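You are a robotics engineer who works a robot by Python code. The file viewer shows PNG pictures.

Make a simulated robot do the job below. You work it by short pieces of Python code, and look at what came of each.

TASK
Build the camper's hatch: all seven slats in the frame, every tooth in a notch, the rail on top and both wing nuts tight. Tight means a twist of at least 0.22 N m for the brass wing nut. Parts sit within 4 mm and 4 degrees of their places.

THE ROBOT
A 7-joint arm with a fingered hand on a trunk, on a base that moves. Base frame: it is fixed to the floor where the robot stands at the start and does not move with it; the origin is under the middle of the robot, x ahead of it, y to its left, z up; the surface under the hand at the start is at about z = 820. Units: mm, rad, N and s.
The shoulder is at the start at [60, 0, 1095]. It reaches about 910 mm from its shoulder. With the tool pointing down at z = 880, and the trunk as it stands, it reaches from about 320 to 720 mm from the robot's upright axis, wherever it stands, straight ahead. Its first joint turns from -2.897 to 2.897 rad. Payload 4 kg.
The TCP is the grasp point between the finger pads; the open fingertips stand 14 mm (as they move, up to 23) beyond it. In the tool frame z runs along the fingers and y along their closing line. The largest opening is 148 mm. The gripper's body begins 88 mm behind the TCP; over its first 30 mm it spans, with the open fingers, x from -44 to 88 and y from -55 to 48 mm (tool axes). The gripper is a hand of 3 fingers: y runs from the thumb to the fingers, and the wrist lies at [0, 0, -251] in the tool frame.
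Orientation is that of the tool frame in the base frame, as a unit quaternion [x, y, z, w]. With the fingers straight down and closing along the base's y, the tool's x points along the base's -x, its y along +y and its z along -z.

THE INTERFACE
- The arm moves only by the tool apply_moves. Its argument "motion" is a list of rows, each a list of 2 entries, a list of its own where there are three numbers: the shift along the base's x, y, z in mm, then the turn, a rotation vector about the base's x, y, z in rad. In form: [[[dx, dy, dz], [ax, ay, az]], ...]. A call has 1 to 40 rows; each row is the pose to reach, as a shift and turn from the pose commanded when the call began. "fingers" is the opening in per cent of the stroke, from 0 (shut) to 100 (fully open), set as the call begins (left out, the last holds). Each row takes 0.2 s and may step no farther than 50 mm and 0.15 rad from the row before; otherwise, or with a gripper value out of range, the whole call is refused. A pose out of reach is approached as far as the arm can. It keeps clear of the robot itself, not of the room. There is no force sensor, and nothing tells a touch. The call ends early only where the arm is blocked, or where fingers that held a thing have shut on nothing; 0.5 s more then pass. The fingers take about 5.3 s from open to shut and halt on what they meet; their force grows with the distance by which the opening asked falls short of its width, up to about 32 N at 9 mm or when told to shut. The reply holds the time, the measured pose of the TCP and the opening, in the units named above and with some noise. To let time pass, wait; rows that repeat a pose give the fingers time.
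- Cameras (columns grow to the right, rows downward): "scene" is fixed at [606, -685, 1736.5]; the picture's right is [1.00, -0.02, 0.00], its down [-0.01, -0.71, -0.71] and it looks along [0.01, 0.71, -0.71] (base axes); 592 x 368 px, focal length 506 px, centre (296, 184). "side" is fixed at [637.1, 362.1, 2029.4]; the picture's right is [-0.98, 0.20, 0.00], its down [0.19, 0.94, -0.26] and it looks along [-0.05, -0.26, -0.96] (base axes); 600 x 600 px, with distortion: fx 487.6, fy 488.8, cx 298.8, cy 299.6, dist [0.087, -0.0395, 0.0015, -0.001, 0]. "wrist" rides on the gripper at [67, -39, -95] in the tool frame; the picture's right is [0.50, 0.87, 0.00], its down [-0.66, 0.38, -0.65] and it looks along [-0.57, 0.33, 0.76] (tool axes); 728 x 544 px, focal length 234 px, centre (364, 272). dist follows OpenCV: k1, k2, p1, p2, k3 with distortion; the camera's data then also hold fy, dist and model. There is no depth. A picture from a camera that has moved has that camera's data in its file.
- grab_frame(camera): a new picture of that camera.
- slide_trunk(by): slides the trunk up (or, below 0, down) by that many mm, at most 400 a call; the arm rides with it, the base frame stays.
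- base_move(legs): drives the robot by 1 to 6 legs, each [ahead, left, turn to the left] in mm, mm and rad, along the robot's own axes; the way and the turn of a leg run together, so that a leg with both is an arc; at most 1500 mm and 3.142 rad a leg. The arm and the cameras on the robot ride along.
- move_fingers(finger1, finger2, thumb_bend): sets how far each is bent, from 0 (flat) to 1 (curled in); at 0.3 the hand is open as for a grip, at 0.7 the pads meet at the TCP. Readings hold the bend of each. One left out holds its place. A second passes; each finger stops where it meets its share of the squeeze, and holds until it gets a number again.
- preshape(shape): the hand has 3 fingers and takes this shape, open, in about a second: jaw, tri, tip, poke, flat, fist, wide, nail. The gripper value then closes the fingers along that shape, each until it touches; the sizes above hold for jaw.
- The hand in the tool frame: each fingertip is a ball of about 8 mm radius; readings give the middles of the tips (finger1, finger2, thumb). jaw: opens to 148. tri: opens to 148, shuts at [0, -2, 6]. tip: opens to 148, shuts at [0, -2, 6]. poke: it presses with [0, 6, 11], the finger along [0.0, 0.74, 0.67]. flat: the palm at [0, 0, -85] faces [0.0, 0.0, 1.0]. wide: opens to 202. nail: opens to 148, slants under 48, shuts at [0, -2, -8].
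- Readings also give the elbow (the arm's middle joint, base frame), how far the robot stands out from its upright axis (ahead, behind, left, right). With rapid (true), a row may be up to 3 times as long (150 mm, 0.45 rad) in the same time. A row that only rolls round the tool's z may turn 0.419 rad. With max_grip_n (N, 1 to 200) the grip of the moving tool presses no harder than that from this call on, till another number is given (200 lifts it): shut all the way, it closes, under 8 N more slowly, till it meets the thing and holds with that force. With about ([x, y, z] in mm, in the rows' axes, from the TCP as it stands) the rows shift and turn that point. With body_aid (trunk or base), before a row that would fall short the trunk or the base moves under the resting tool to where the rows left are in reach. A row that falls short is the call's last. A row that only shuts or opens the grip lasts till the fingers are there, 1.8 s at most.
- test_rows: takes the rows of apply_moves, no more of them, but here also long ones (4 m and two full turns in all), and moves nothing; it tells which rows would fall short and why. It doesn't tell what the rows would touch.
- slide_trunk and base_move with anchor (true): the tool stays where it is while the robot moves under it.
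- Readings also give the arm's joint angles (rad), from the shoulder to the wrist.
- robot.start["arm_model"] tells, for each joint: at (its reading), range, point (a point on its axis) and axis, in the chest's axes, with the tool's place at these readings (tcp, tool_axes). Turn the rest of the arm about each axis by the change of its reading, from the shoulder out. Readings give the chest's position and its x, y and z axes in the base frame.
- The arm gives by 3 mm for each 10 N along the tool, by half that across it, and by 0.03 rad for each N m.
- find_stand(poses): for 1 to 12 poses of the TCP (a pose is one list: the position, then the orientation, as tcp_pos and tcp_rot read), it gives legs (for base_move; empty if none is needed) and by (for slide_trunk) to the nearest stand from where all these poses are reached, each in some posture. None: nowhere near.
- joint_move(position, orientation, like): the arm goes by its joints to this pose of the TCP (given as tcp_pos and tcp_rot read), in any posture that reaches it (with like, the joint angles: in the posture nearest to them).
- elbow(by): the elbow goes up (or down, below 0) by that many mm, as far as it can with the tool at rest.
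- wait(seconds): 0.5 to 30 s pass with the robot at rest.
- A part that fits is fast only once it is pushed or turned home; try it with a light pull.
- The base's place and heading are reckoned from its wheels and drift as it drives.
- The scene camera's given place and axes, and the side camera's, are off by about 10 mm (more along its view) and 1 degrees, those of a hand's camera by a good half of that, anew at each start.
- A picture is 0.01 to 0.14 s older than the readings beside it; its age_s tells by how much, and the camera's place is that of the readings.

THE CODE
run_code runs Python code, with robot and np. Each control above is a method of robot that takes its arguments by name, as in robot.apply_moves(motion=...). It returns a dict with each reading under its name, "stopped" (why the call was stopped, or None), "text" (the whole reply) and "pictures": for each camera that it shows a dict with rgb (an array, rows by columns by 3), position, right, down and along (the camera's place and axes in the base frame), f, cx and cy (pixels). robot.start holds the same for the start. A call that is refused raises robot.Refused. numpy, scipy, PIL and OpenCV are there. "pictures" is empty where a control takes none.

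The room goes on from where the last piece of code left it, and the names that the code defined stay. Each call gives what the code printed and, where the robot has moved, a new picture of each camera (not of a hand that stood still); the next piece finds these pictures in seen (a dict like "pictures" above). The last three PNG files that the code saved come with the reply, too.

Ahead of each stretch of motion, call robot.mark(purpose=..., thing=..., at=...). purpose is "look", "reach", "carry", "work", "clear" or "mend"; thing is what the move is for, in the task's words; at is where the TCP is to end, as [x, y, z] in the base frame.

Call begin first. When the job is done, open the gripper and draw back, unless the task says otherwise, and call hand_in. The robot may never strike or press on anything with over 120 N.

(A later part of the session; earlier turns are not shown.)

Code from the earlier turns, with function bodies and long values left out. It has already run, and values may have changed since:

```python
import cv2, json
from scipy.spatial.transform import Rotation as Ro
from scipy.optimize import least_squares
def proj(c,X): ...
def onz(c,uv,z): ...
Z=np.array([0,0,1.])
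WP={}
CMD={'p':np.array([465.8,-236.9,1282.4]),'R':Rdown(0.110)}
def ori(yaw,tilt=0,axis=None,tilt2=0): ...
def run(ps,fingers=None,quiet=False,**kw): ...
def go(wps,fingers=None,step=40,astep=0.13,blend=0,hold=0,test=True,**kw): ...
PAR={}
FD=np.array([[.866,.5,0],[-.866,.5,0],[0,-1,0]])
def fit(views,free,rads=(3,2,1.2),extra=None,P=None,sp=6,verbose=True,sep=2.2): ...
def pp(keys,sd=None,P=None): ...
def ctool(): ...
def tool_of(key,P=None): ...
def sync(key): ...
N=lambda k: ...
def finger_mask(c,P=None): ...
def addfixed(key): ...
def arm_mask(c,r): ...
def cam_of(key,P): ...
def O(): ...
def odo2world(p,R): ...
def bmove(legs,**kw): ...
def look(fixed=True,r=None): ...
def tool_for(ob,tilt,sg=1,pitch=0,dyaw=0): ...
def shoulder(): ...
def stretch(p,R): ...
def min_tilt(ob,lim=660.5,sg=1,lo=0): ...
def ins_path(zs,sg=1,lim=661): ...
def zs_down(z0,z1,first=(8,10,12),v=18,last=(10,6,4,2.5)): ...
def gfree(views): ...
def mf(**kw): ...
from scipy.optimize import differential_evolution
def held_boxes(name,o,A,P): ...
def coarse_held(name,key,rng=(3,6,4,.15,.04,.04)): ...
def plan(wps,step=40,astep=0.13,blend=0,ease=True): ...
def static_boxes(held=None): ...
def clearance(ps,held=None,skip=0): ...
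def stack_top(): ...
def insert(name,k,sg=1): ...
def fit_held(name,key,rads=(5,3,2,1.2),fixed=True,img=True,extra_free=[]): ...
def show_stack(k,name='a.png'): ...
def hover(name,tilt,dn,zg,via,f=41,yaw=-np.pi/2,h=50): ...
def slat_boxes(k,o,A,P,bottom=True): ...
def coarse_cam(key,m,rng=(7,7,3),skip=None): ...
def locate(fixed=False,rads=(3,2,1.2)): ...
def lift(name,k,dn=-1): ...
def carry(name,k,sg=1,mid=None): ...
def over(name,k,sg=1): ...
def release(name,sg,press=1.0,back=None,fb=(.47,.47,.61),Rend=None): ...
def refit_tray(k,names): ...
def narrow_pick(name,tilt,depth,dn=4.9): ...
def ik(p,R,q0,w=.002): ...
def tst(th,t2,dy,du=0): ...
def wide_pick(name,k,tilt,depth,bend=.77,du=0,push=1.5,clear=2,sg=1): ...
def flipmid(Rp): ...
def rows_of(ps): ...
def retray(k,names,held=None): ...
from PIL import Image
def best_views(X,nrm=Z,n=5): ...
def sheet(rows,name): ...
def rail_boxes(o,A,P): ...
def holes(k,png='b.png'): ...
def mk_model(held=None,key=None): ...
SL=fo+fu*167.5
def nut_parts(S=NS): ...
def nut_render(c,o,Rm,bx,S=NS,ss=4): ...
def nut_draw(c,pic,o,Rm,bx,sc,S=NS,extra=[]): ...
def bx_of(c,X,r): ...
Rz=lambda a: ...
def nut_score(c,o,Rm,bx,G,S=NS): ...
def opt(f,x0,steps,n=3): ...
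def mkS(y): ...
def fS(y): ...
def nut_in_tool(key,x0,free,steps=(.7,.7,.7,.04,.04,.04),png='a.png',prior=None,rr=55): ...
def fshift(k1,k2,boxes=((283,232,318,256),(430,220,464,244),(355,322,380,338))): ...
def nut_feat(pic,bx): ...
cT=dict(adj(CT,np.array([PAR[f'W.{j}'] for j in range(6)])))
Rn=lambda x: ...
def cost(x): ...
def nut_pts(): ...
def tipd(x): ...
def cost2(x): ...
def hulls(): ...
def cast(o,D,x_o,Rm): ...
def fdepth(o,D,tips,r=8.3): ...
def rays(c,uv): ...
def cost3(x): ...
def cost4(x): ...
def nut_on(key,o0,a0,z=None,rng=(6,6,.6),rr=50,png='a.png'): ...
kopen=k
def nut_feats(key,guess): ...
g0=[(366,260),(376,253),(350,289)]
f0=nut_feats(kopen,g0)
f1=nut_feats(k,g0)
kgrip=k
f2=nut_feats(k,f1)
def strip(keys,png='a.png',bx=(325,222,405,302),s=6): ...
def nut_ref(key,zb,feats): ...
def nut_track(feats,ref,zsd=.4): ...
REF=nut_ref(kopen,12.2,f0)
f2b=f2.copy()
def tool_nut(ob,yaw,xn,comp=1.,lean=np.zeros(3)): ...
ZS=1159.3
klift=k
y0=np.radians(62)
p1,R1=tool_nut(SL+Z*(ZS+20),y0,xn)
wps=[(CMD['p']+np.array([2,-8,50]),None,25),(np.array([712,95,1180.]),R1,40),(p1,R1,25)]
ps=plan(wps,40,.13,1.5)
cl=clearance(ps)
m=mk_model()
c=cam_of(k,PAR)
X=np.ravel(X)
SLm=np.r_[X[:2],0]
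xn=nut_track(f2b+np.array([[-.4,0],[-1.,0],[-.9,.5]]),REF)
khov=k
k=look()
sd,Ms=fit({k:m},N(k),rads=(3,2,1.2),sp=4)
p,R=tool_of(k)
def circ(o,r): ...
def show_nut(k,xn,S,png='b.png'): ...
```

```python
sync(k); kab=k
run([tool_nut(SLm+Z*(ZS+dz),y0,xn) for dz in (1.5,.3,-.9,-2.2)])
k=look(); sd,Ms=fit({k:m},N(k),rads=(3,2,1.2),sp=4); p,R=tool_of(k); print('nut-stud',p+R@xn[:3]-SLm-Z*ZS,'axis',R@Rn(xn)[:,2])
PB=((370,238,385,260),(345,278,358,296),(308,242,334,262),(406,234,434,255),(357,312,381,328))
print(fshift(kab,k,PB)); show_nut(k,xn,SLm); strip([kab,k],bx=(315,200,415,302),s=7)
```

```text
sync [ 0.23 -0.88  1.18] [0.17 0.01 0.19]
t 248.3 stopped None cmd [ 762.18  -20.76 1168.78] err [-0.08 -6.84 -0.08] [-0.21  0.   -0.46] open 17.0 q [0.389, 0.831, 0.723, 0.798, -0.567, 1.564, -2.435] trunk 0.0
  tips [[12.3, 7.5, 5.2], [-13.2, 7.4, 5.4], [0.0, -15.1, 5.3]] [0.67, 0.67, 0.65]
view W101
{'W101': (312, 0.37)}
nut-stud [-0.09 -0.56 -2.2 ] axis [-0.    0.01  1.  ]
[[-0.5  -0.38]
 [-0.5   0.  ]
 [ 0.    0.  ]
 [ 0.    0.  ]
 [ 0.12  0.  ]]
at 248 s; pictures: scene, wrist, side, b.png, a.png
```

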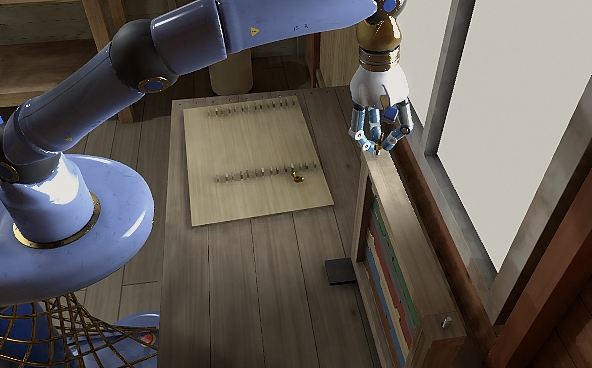

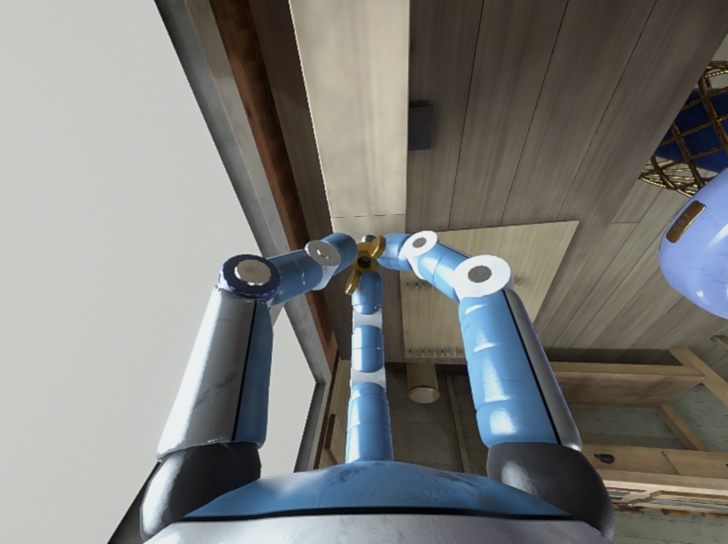

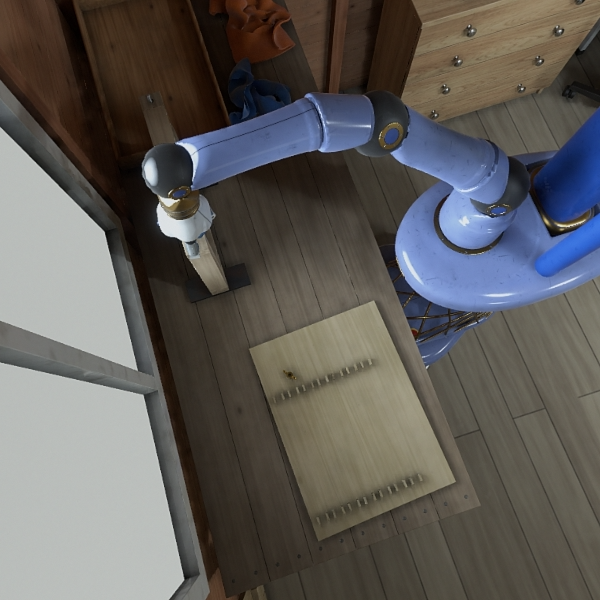

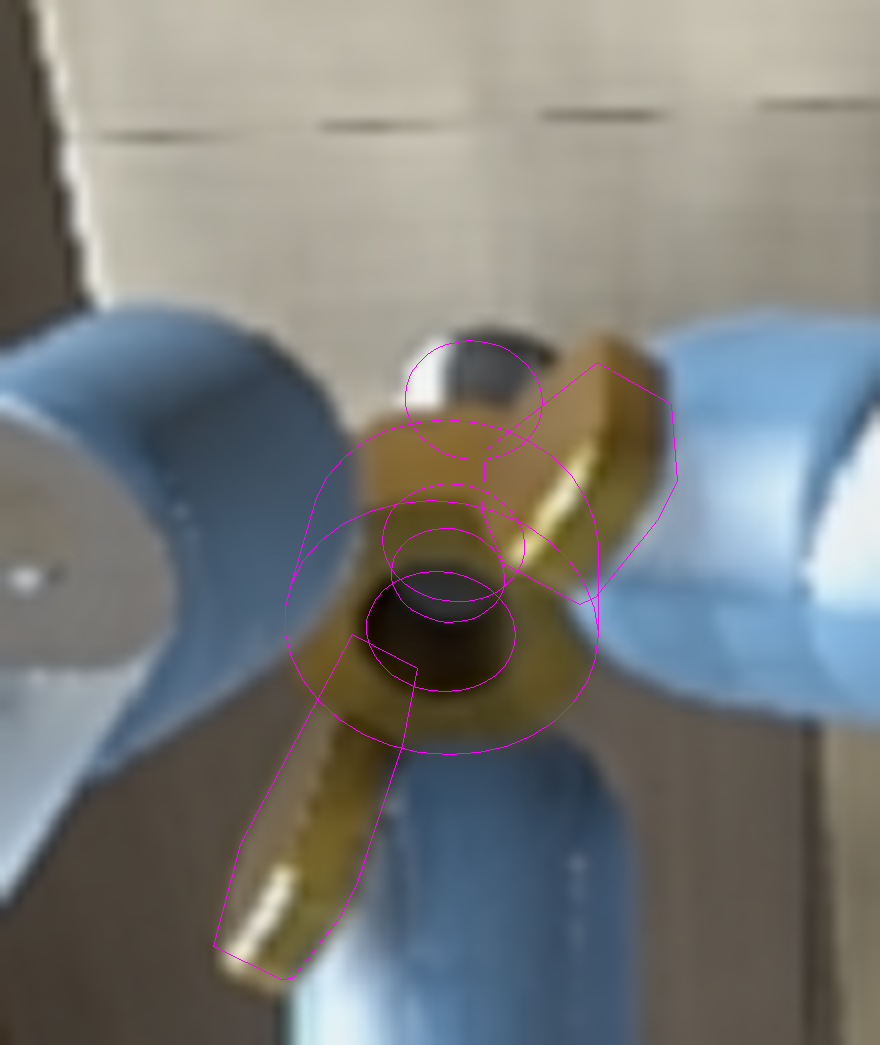

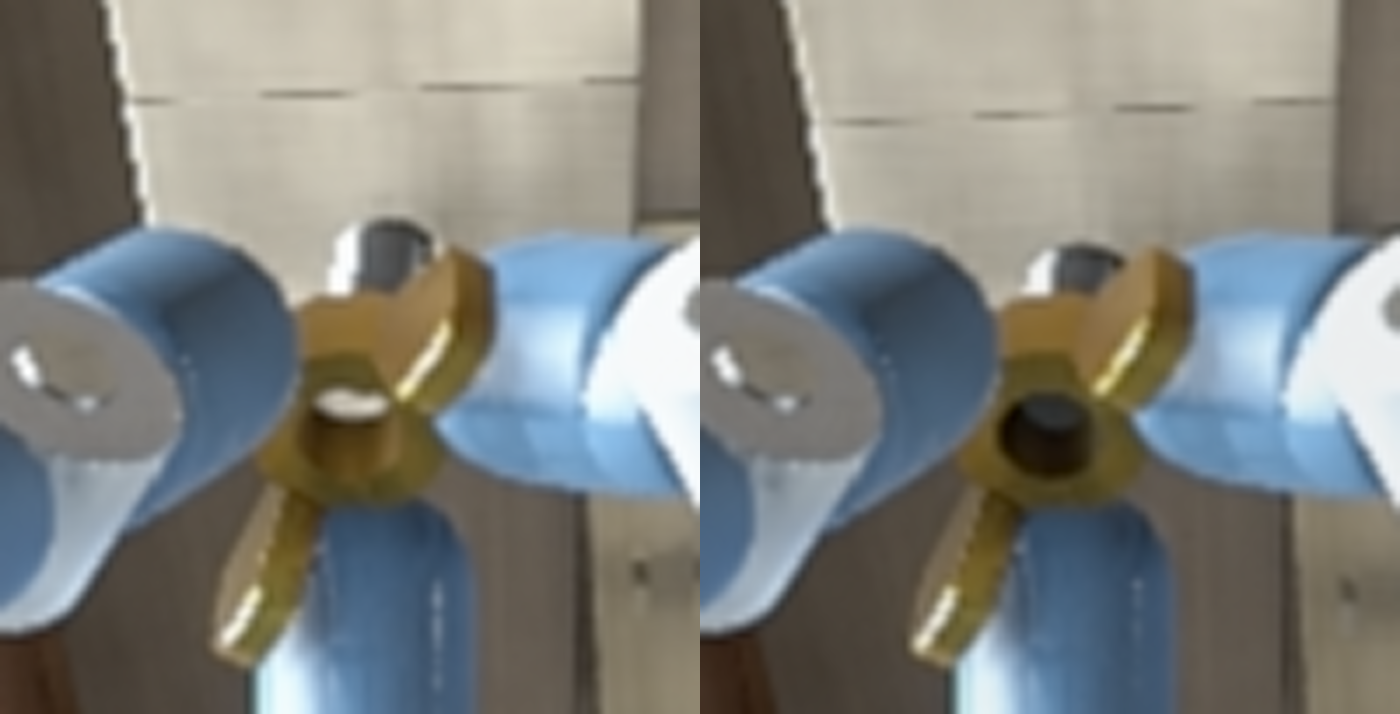

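```python
robot.mark(purpose="work",thing="wing nut",at=[float(x) for x in SLm+Z*1166])
def turn_path(S,z0,z1,ya,yb,xn,comp=(1,1),da=.14,lim=659.5,zfrac=1.,ease=True):
    n=int(np.ceil(abs(yb-ya)/da))+(1 if ease else 0); w=np.ones(n)
    if ease: w[0]=w[-1]=.5
    ps=[]; d=S-shoulder(); d[2]=0; d/=np.linalg.norm(d); ax=np.cross(d,Z); info=[]
    for s in np.cumsum(w)/w.sum():
        for t in np.arange(0,14,.1):
            q=tool_nut(S+Z*(z0+(z1-z0)*min(1,s/zfrac)),ya+(yb-ya)*s,xn,comp[0]+(comp[1]-comp[0])*s,ax*np.radians(t))
            if stretch(*q)<=lim: break
        ps.append(q); info.append(round(float(t),1))
    print('lean',info); return ps
kon=k; S0=SLm.copy()
ps=turn_path(S0,ZS-2.2,ZS-4,y0,np.radians(0),xn,zfrac=.5); assert 'every row' in robot.test_rows(motion=rows_of(ps))['text']
run(ps)
k=look(); addfixed(k); sd,Ms=fit({k:m},N(k),rads=(3,2,1.2),sp=4); p,R=tool_of(k); print('nut-stud',p+R@xn[:3]-SLm-Z*ZS,'axis',R@Rn(xn)[:,2])
print(fshift(kon,k,PB)); show_nut(k,xn,SLm); strip([kon,k],bx=(315,200,415,302),s=7)
```

```text
lean [0.0, 0.0, 0.0, 0.0, 0.0, 0.0, 0.0, 0.0, 0.0]
t 250.5 stopped None cmd [ 761.5   -19.01 1166.98] err [-0.   -6.99 -1.58] [-0.34  0.14 -0.47] open 17.0 q [0.227, 0.902, 0.497, 0.586, -0.489, 1.709, -1.429] trunk 0.0
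  tips [[11.3, 7.7, 4.6], [-14.4, 6.6, 5.2], [0.0, -15.1, 5.3]] [0.68, 0.67, 0.65]
view W102
{'W102': (646, 0.4)}
nut-stud [-1.02 -0.49 -4.56] axis [0. 0. 1.]
[[ 5.5   7.12]
 [-6.5   0.88]
 [-2.    0.62]
 [-0.62 -0.5 ]
 [-8.    4.12]]
at 250 s; pictures: scene, wrist, side, b.png, a.png
```

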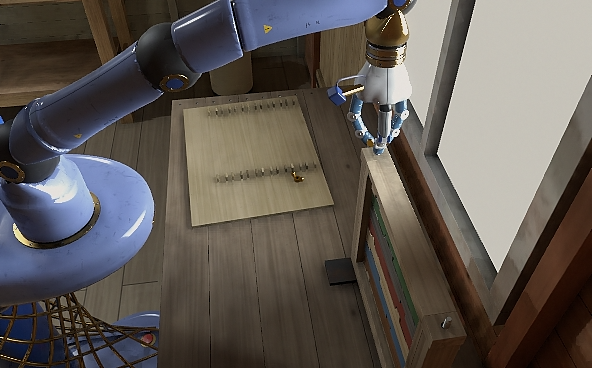

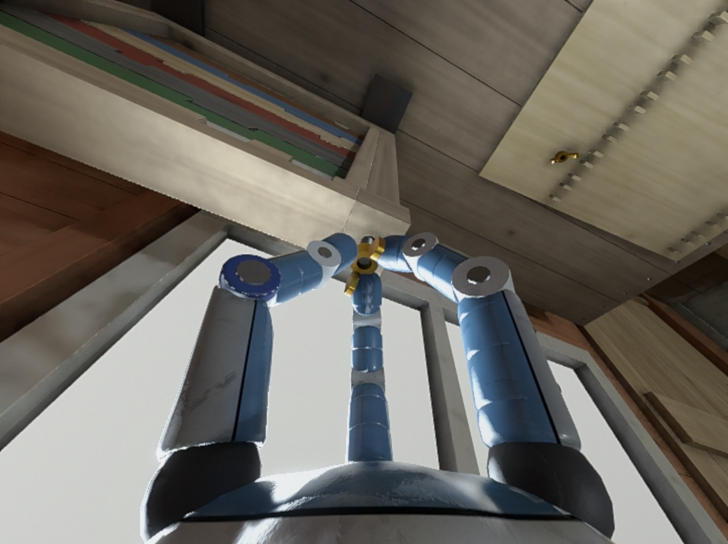

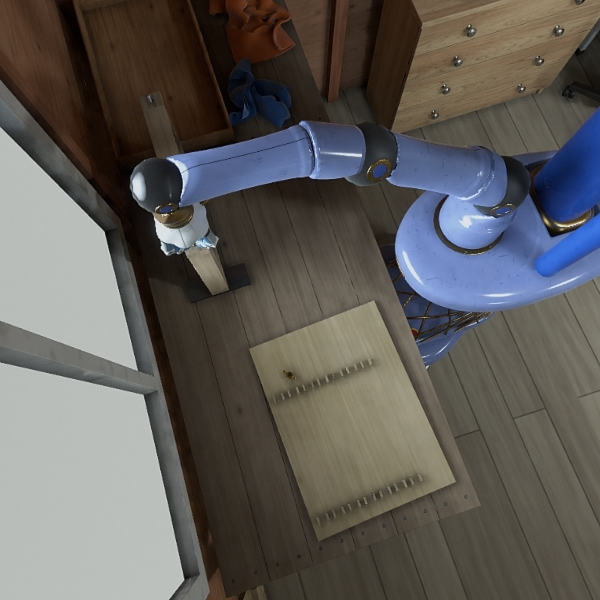

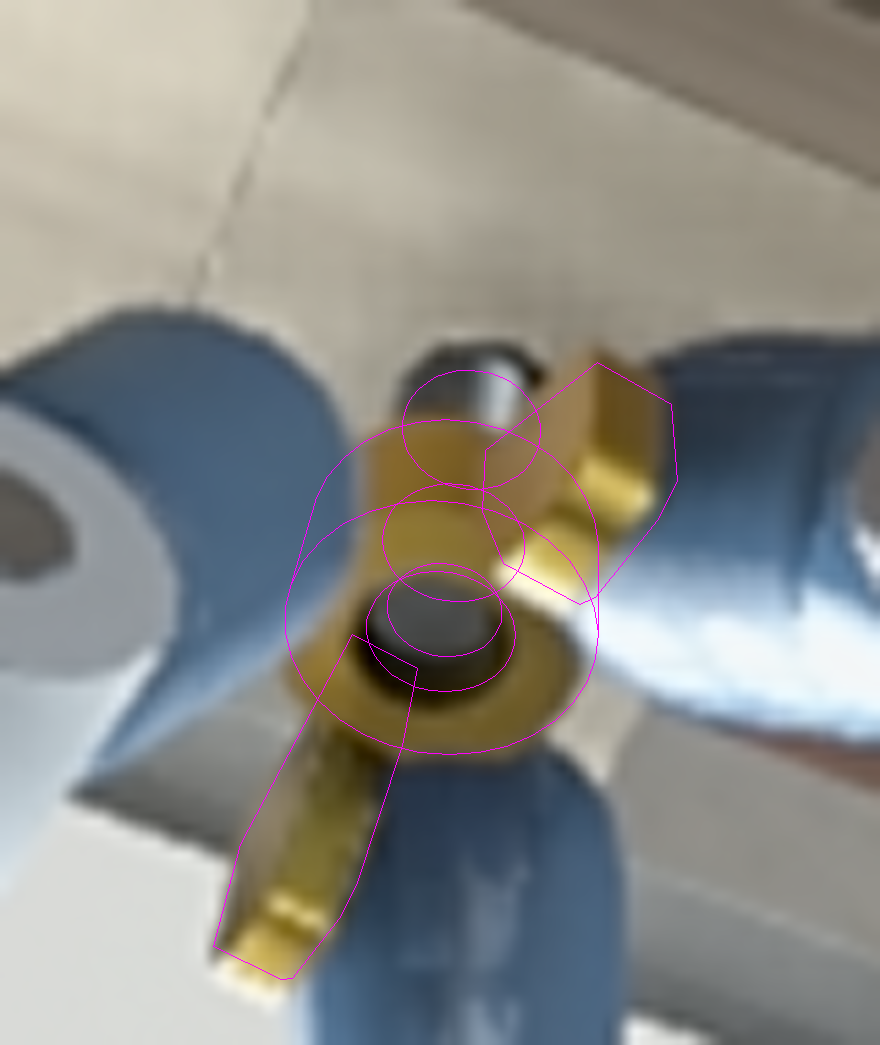

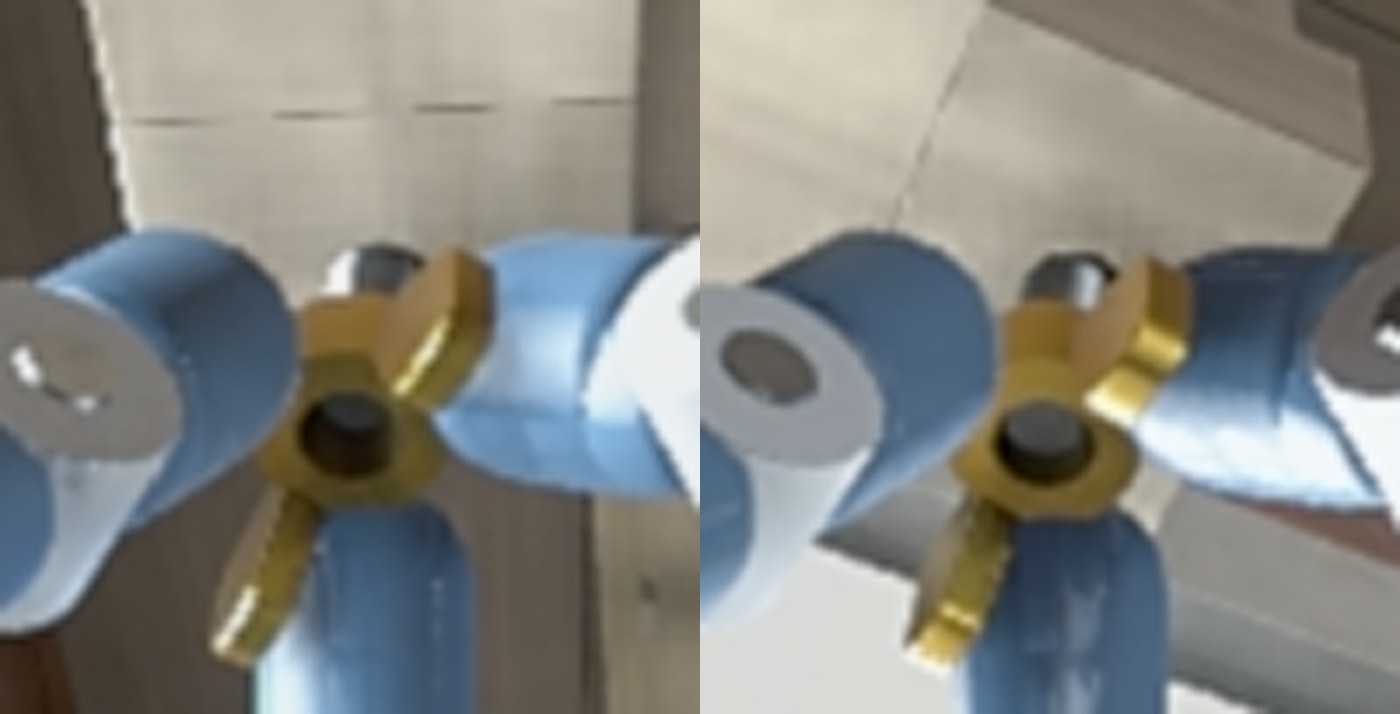

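```python
sync(k); k1=k; xn=xn+np.array([-.6,0,0,0,0,0]); S0=SL+np.array([-.1,.2,0])
ps=turn_path(S0,ZS-4.6,ZS-7.6,0,np.radians(-60),xn,comp=(1,.4),zfrac=.7); assert 'every row' in robot.test_rows(motion=rows_of(ps))['text']
run(ps)
k=look(); addfixed(k); sd,Ms=fit({k:m},N(k),rads=(3,2,1.2),sp=4); p,R=tool_of(k); print('nut-stud',p+R@xn[:3]-S0-Z*ZS,'axis',R@Rn(xn)[:,2])
show_nut(k,xn,S0); strip([k1,k],bx=(315,200,415,302),s=7)
```

```text
sync [-0.99 -0.43 -0.55] [-0.24  0.15 -0.32]
lean [0.0, 0.0, 0.0, 0.0, 0.3, 0.4, 0.5, 0.5, 0.5]
t 252.8 stopped None cmd [ 761.86  -17.97 1163.37] err [ 2.84 -6.03  0.43] [-0.22  0.09 -0.15] open 14.5 q [0.185, 0.991, 0.387, 0.386, -0.354, 1.812, -0.461] trunk 0.0
  tips [[11.3, 7.7, 4.6], [-12.6, 8.2, 6.4], [0.3, -12.4, 4.9]] [0.68, 0.66, 0.66]
view W103
{'W103': (500, 0.37)}
nut-stud [-0.5   0.18 -6.56] axis [-0.05 -0.04  1.  ]
at 253 s; pictures: scene, wrist, side, b.png, a.png
```

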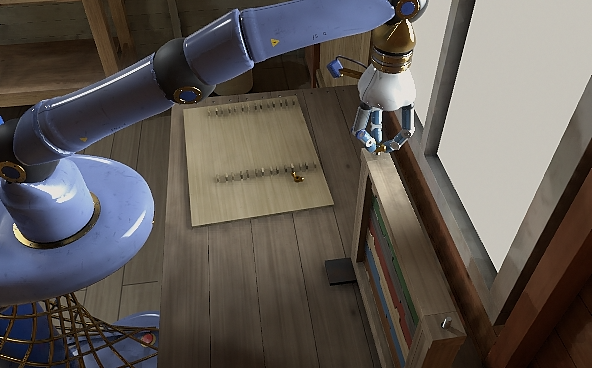

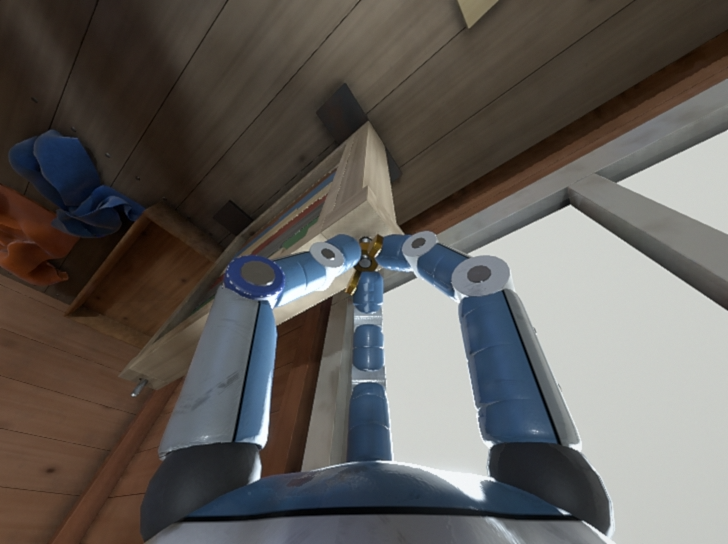

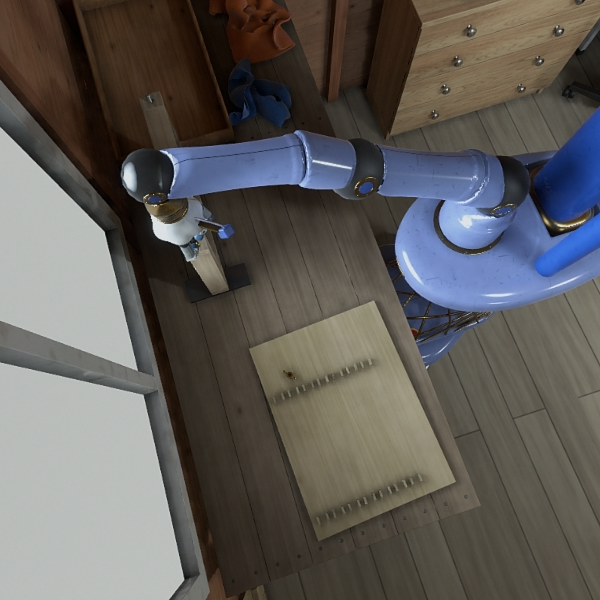

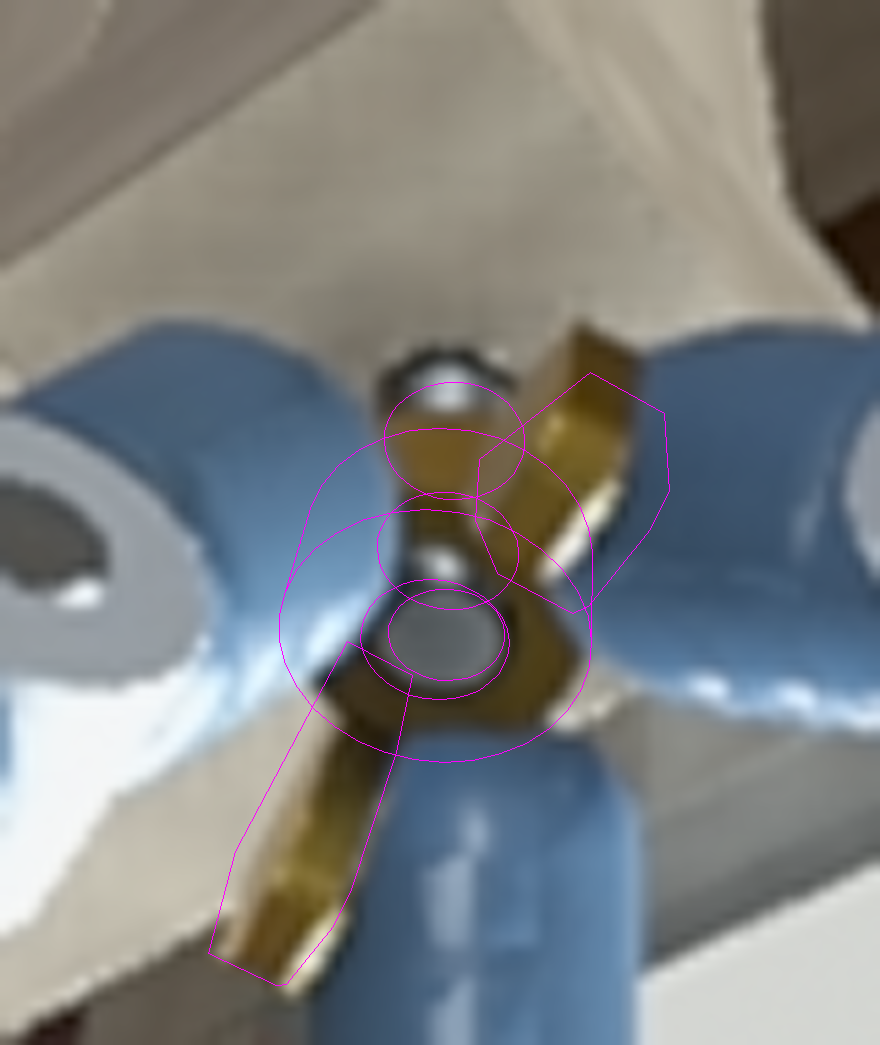

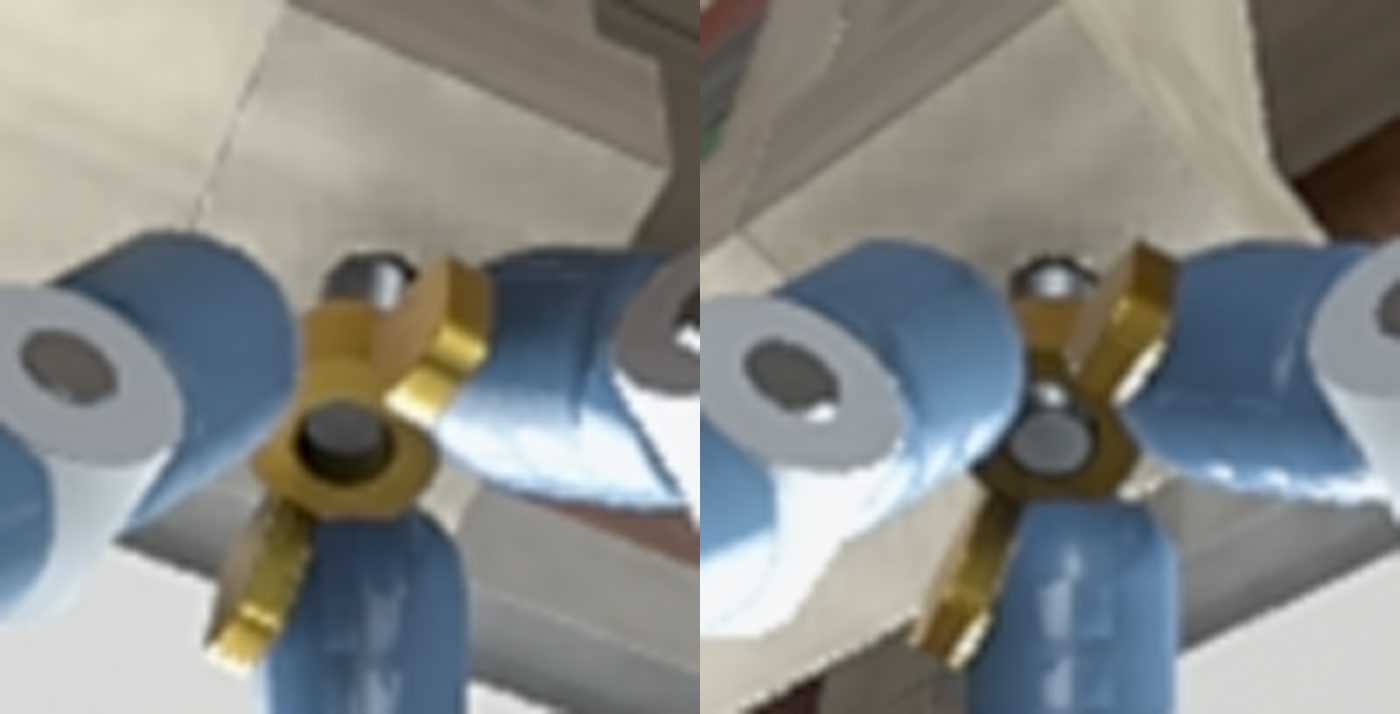

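```python
sync(k); k1=k
xc=np.array([-1.2,.9,11.7,xn[3],xn[4],0])
ps=turn_path(S0,ZS-6.6,ZS-12.6,np.radians(-60),np.radians(-120),xc,comp=(.4,0),zfrac=.9); assert 'every row' in robot.test_rows(motion=rows_of(ps))['text']
run(ps)
k=look(); addfixed(k); sd,Ms=fit({k:m},N(k),rads=(3,2,1.2),sp=4); p,R=tool_of(k); print('tool-stud',p-S0-Z*ZS)
def nut_stud(key,S,z0,a0,rng=(5,.5),png='b.png',rr=50):
    c=cam_of(key,PAR); bx=bx_of(c,S+Z*(z0+9),rr); G=nut_feat(WP[key],bx)
    def f(x):
        s=nut_score(c,S+np.r_[x[2:],x[0]],Rz(x[1]),bx,G); return -s[0]/s[1]+.03*(x[2]**2+x[3]**2)
    r=differential_evolution(f,[(z0-rng[0],z0+rng[0]),(a0-rng[1],a0+rng[1]),(-1,1),(-1,1)],seed=0,popsize=12,maxiter=40,tol=1e-4,polish=False); x=r.x
    print(key,'nut bottom z',round(x[0],2),'yaw',np.degrees(x[1]).round(1),'off',x[2:],'score',round(-r.fun,3))
    if png: Image.fromarray(nut_draw(c,WP[key],S+np.r_[x[2:],x[0]],Rz(x[1]),bx,9,extra=[circ(S+Z*ZS,3),circ(S+Z*1141.5,4)])).save(png)
    return x[0],x[1]
zn,an=nut_stud(k,S0,1146,np.radians(-120)); strip([k1,k],bx=(315,200,415,302),s=7)
```

```text
sync [-0.5   0.19  1.04] [-0.04  0.01  0.06]
lean [0.6, 0.5, 0.3, 0.0, 0.0, 0.0, 0.0, 0.0, 0.0]
t 255.0 stopped None cmd [ 763.24  -18.28 1158.4 ] err [ 1.46 -5.22  1.3 ] [ 0.   0.  -0.1] open 14.1 q [0.222, 0.935, 0.382, 0.517, -0.309, 1.719, 0.599] trunk 0.0
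  tips [[10.6, 7.8, 6.4], [-11.9, 8.8, 6.5], [0.3, -12.4, 4.9]] [0.67, 0.66, 0.66]
view W104
{'W104': (308, 0.42)}
tool-stud [ 0.25  1.73 -0.1 ]
W104 nut bottom z 1146.25 yaw -113.3 off [0.3  0.02] score 1.257
at 255 s; pictures: scene, wrist, side, b.png, a.png
```

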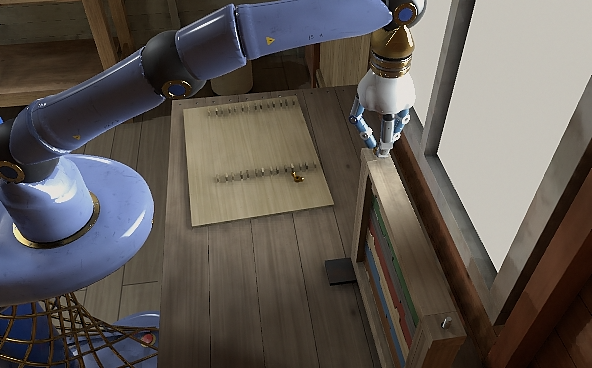

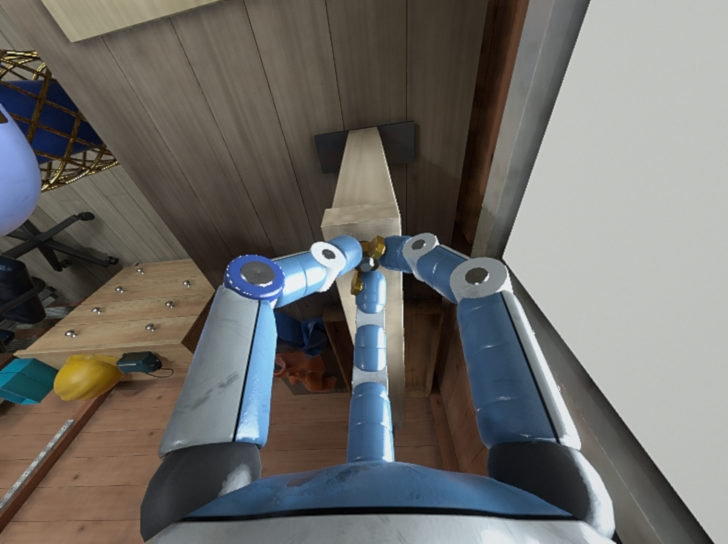

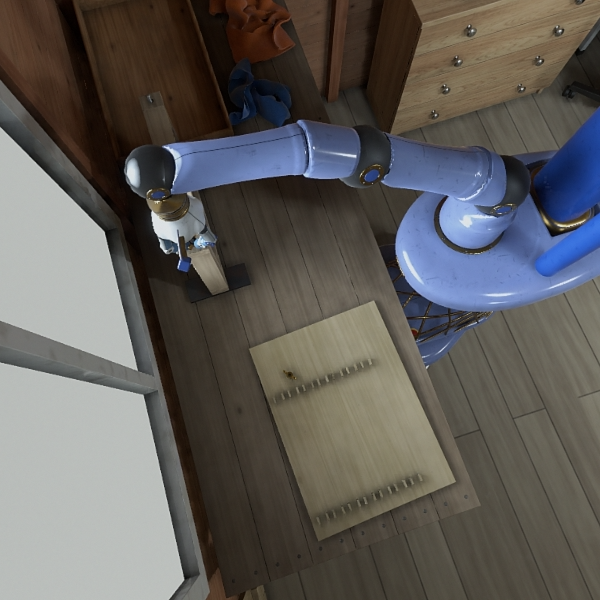

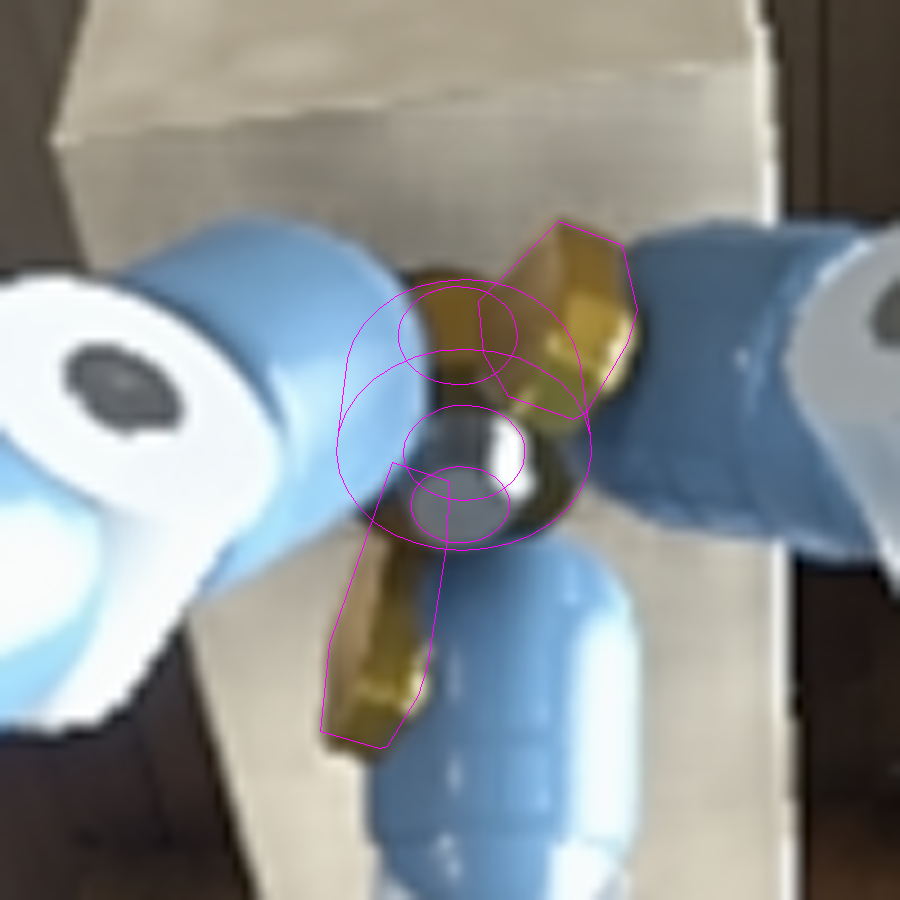

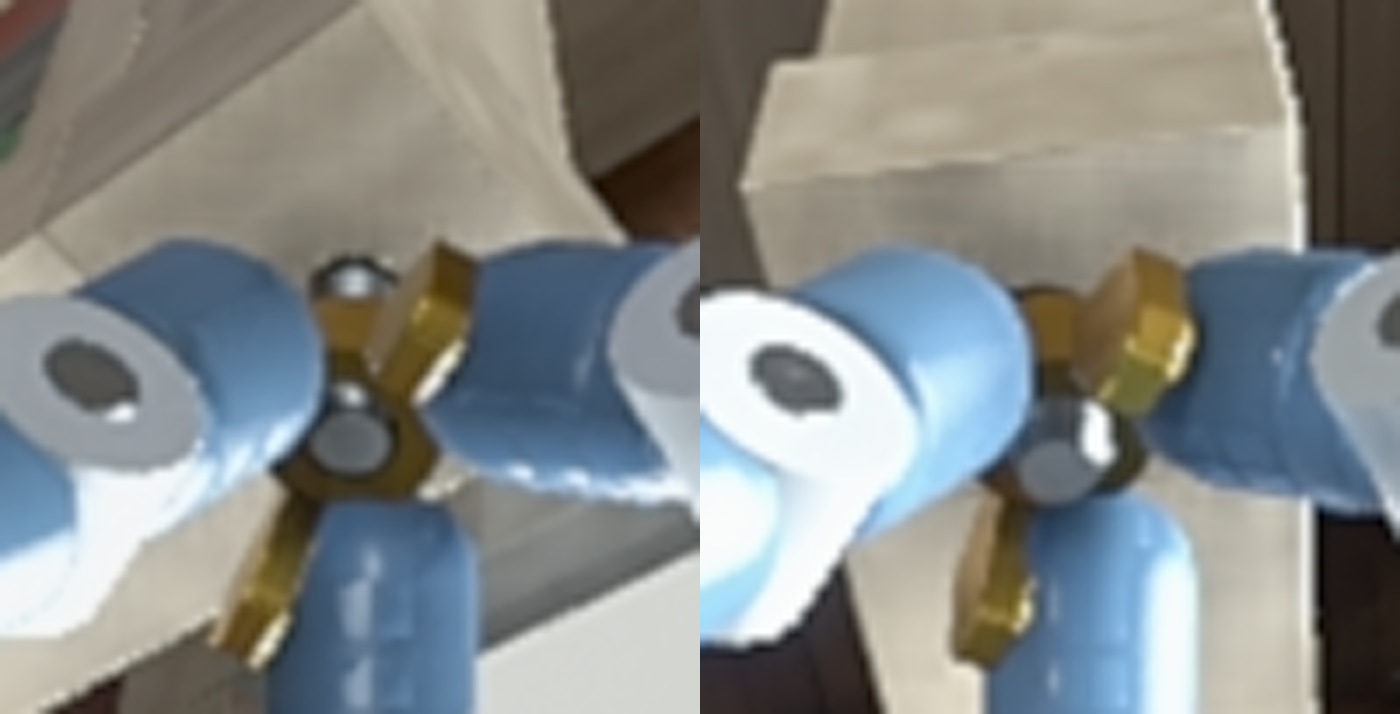

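```python
sync(k); k1=k
ps=turn_path(S0,1147.5,1144.3,np.radians(-120),np.radians(-180),xc,comp=(0,0),zfrac=.9,da=.145); assert 'every row' in robot.test_rows(motion=rows_of(ps))['text']
run(ps)
k=look(); addfixed(k); sd,Ms=fit({k:m},N(k),rads=(3,2,1.2),sp=4); p,R=tool_of(k); print('tool-stud',p-S0-Z*ZS)
zn,an=nut_stud(k,S0,1144,np.radians(-170)); strip([k1,k],bx=(315,200,415,302),s=7)
```

```text
sync [0.43 0.24 0.8 ] [ 0.04 -0.05  0.11]
lean [0.0, 0.0, 0.0, 0.0, 0.0, 0.0, 0.0, 0.0, 0.0]
t 257.3 stopped None cmd [ 764.62  -18.87 1156.  ] err [ 0.18 -7.83  0.4 ] [-0.11 -0.   -0.23] open 14.1 q [0.183, 0.925, 0.223, 0.524, -0.183, 1.702, 1.609] trunk 0.0
  tips [[11.4, 8.8, 5.3], [-12.3, 9.0, 4.5], [-0.1, -13.7, 5.1]] [0.67, 0.67, 0.66]
view W105
{'W105': (738, 0.36)}
tool-stud [ 1.68  0.14 -2.63]
W105 nut bottom z 1146.24 yaw -172.4 off [ 0.17 -0.22] score 1.197
at 257 s; pictures: scene, wrist, side, b.png, a.png
```

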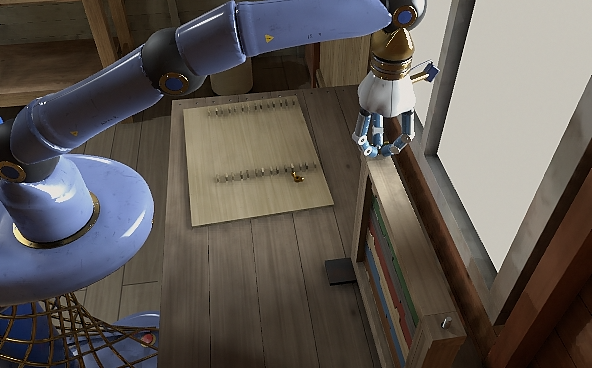

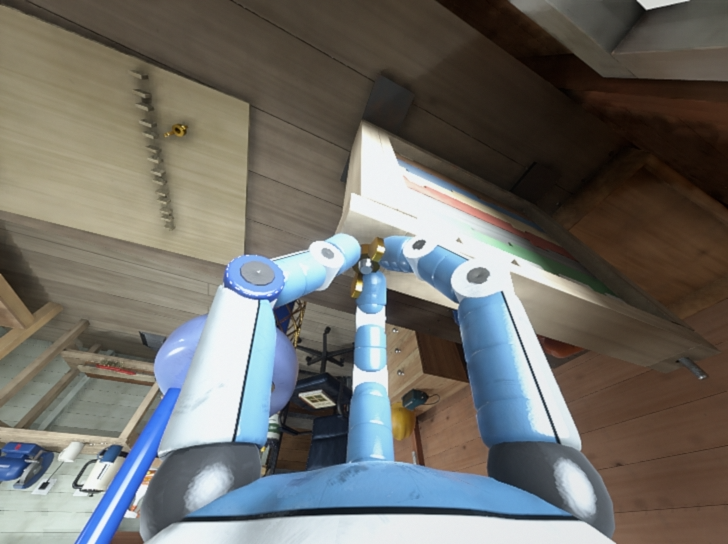

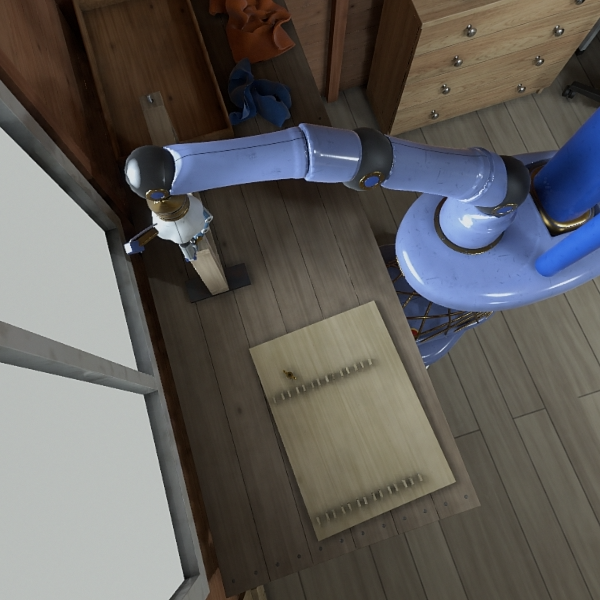

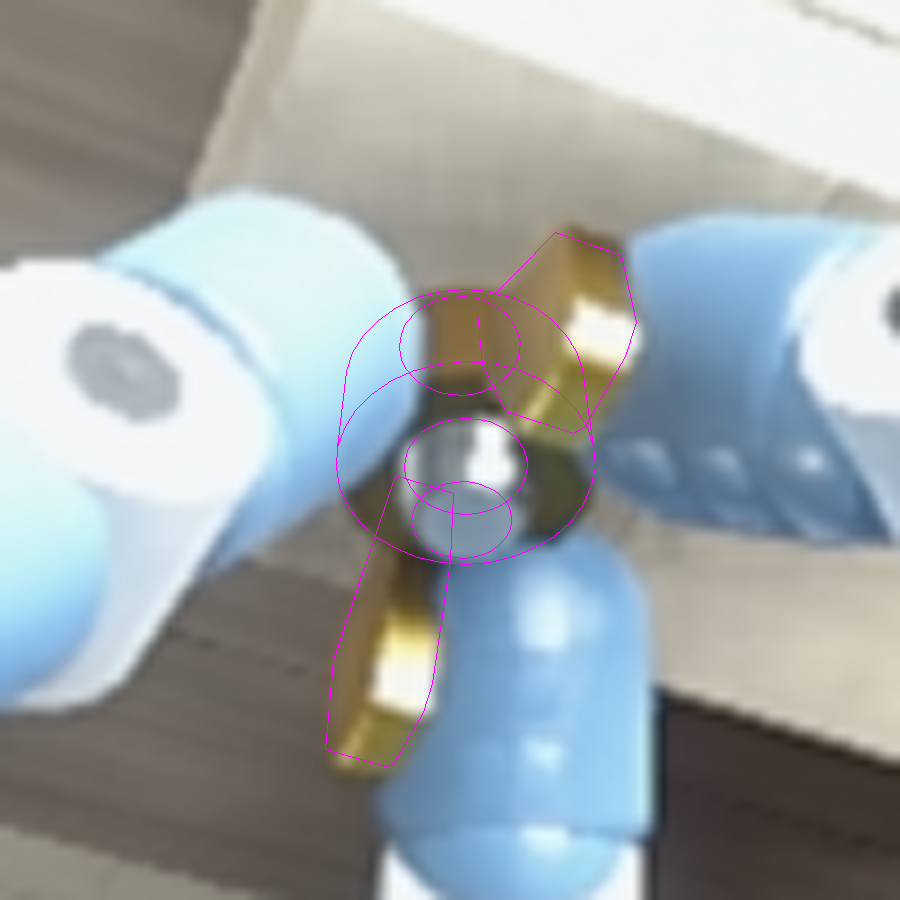

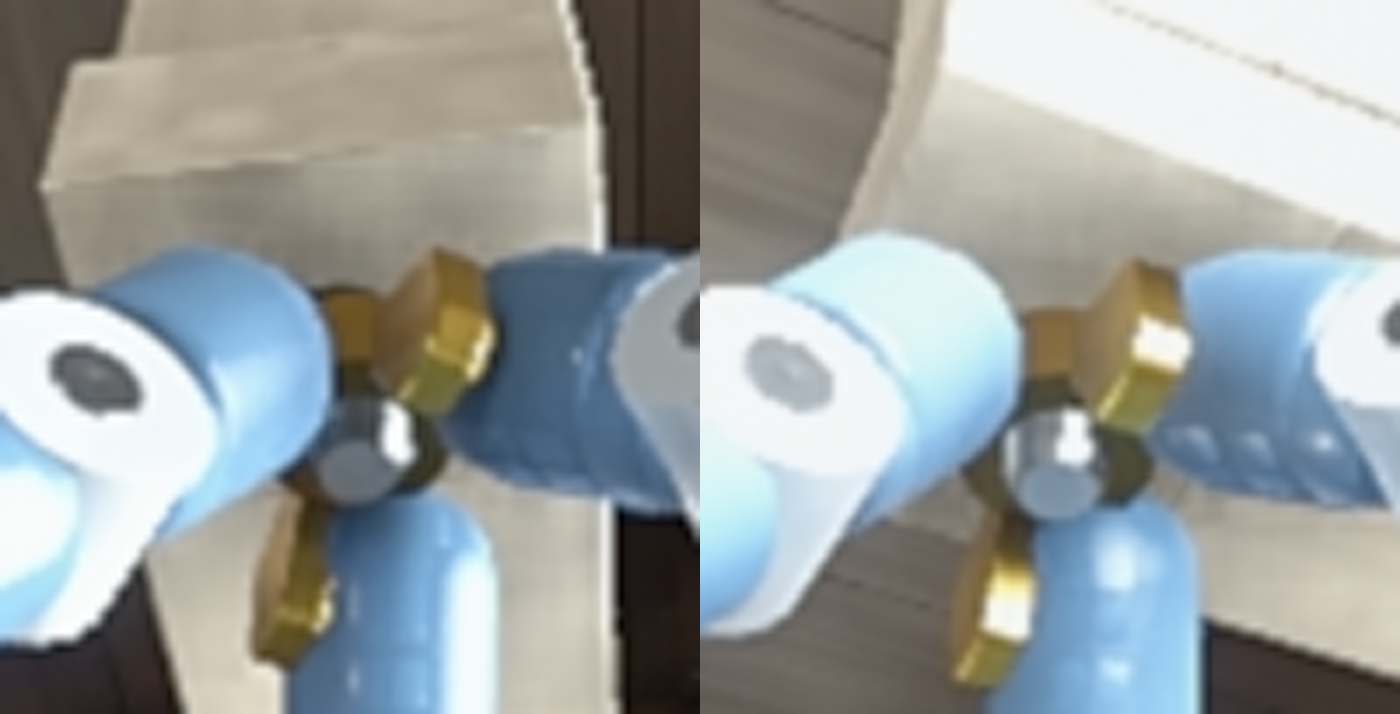

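```python
def orbit(S,i,r,R,ph0,ph1,z0,z1,rho=17.5,rho0=None,dph=30):
    """finger i (radius r) circles clockwise round S from angle ph0 to ph1 (deg); z: height of its tip's middle"""
    n=int(np.ceil(abs(ph1-ph0)/dph))+1; w=np.ones(n); w[0]=w[-1]=.5; tip=FD[i]*r+Z*6; ps=[]
    for s in np.cumsum(w)/w.sum():
        ph=ph0+(ph1-ph0)*s; q=rho if rho0 is None else rho+(rho0-rho)*max(0,1-abs(ph-ph0)/70)
        ps.append((S+q*np.array([np.cos(np.radians(ph)),np.sin(np.radians(ph)),0])+Z*(z0+(z1-z0)*s)-R.apply(tip),R))
    return ps
sync(k); k1=k; Rs=ori(-np.pi); print(Rs.apply(FD[0]))
ps=orbit(S0,0,28,Rs,-30,-390,1158.5,1158,rho0=28); ps[0]=(ps[0][0]-Z*5,Rs); ps[1]=(ps[1][0]-Z*1.5,Rs)
ps=[(CMD['p'],CMD['R'])]+ps; print(max(stretch(*q) for q in ps)); assert 'every row' in robot.test_rows(motion=rows_of(ps))['text']
run(ps,27,max_grip_n=30)
k=look(); addfixed(k); sd,Ms=fit({k:m},N(k),rads=(3,2,1.2),sp=4); p,R=tool_of(k); print('tool-cmd',p-CMD['p'])
zn,an=nut_stud(k,S0,1145,np.radians(-57),rng=(3,.6)); strip([k1,k],bx=(315,200,415,302),s=7)
```

```text
sync [ 0.48 -0.76  0.67] [-0.14  0.02 -0.04]
[ 0.87 -0.5   0.  ]
656.6908322608131
t 261.6 stopped None cmd [ 754.33  -14.52 1164.  ] err [-1.53 -0.18 -0.1 ] [ 0.46 -0.23 -0.  ] open 39.1 q [0.185, 0.845, 0.218, 0.656, -0.157, 1.649, 1.627] trunk 0.0
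  tips [[19.5, 0.9, 2.4], [-23.1, 14.3, 5.7], [-0.4, -27.9, 5.7]] [0.67, 0.59, 0.59]
view W106
{'W106': (421, 0.41)}
tool-cmd [-2.11  6.52  2.41]
W106 nut bottom z 1147.96 yaw -91.4 off [-0.33 -0.12] score 0.604
at 262 s; pictures: scene, wrist, side, b.png, a.png
```

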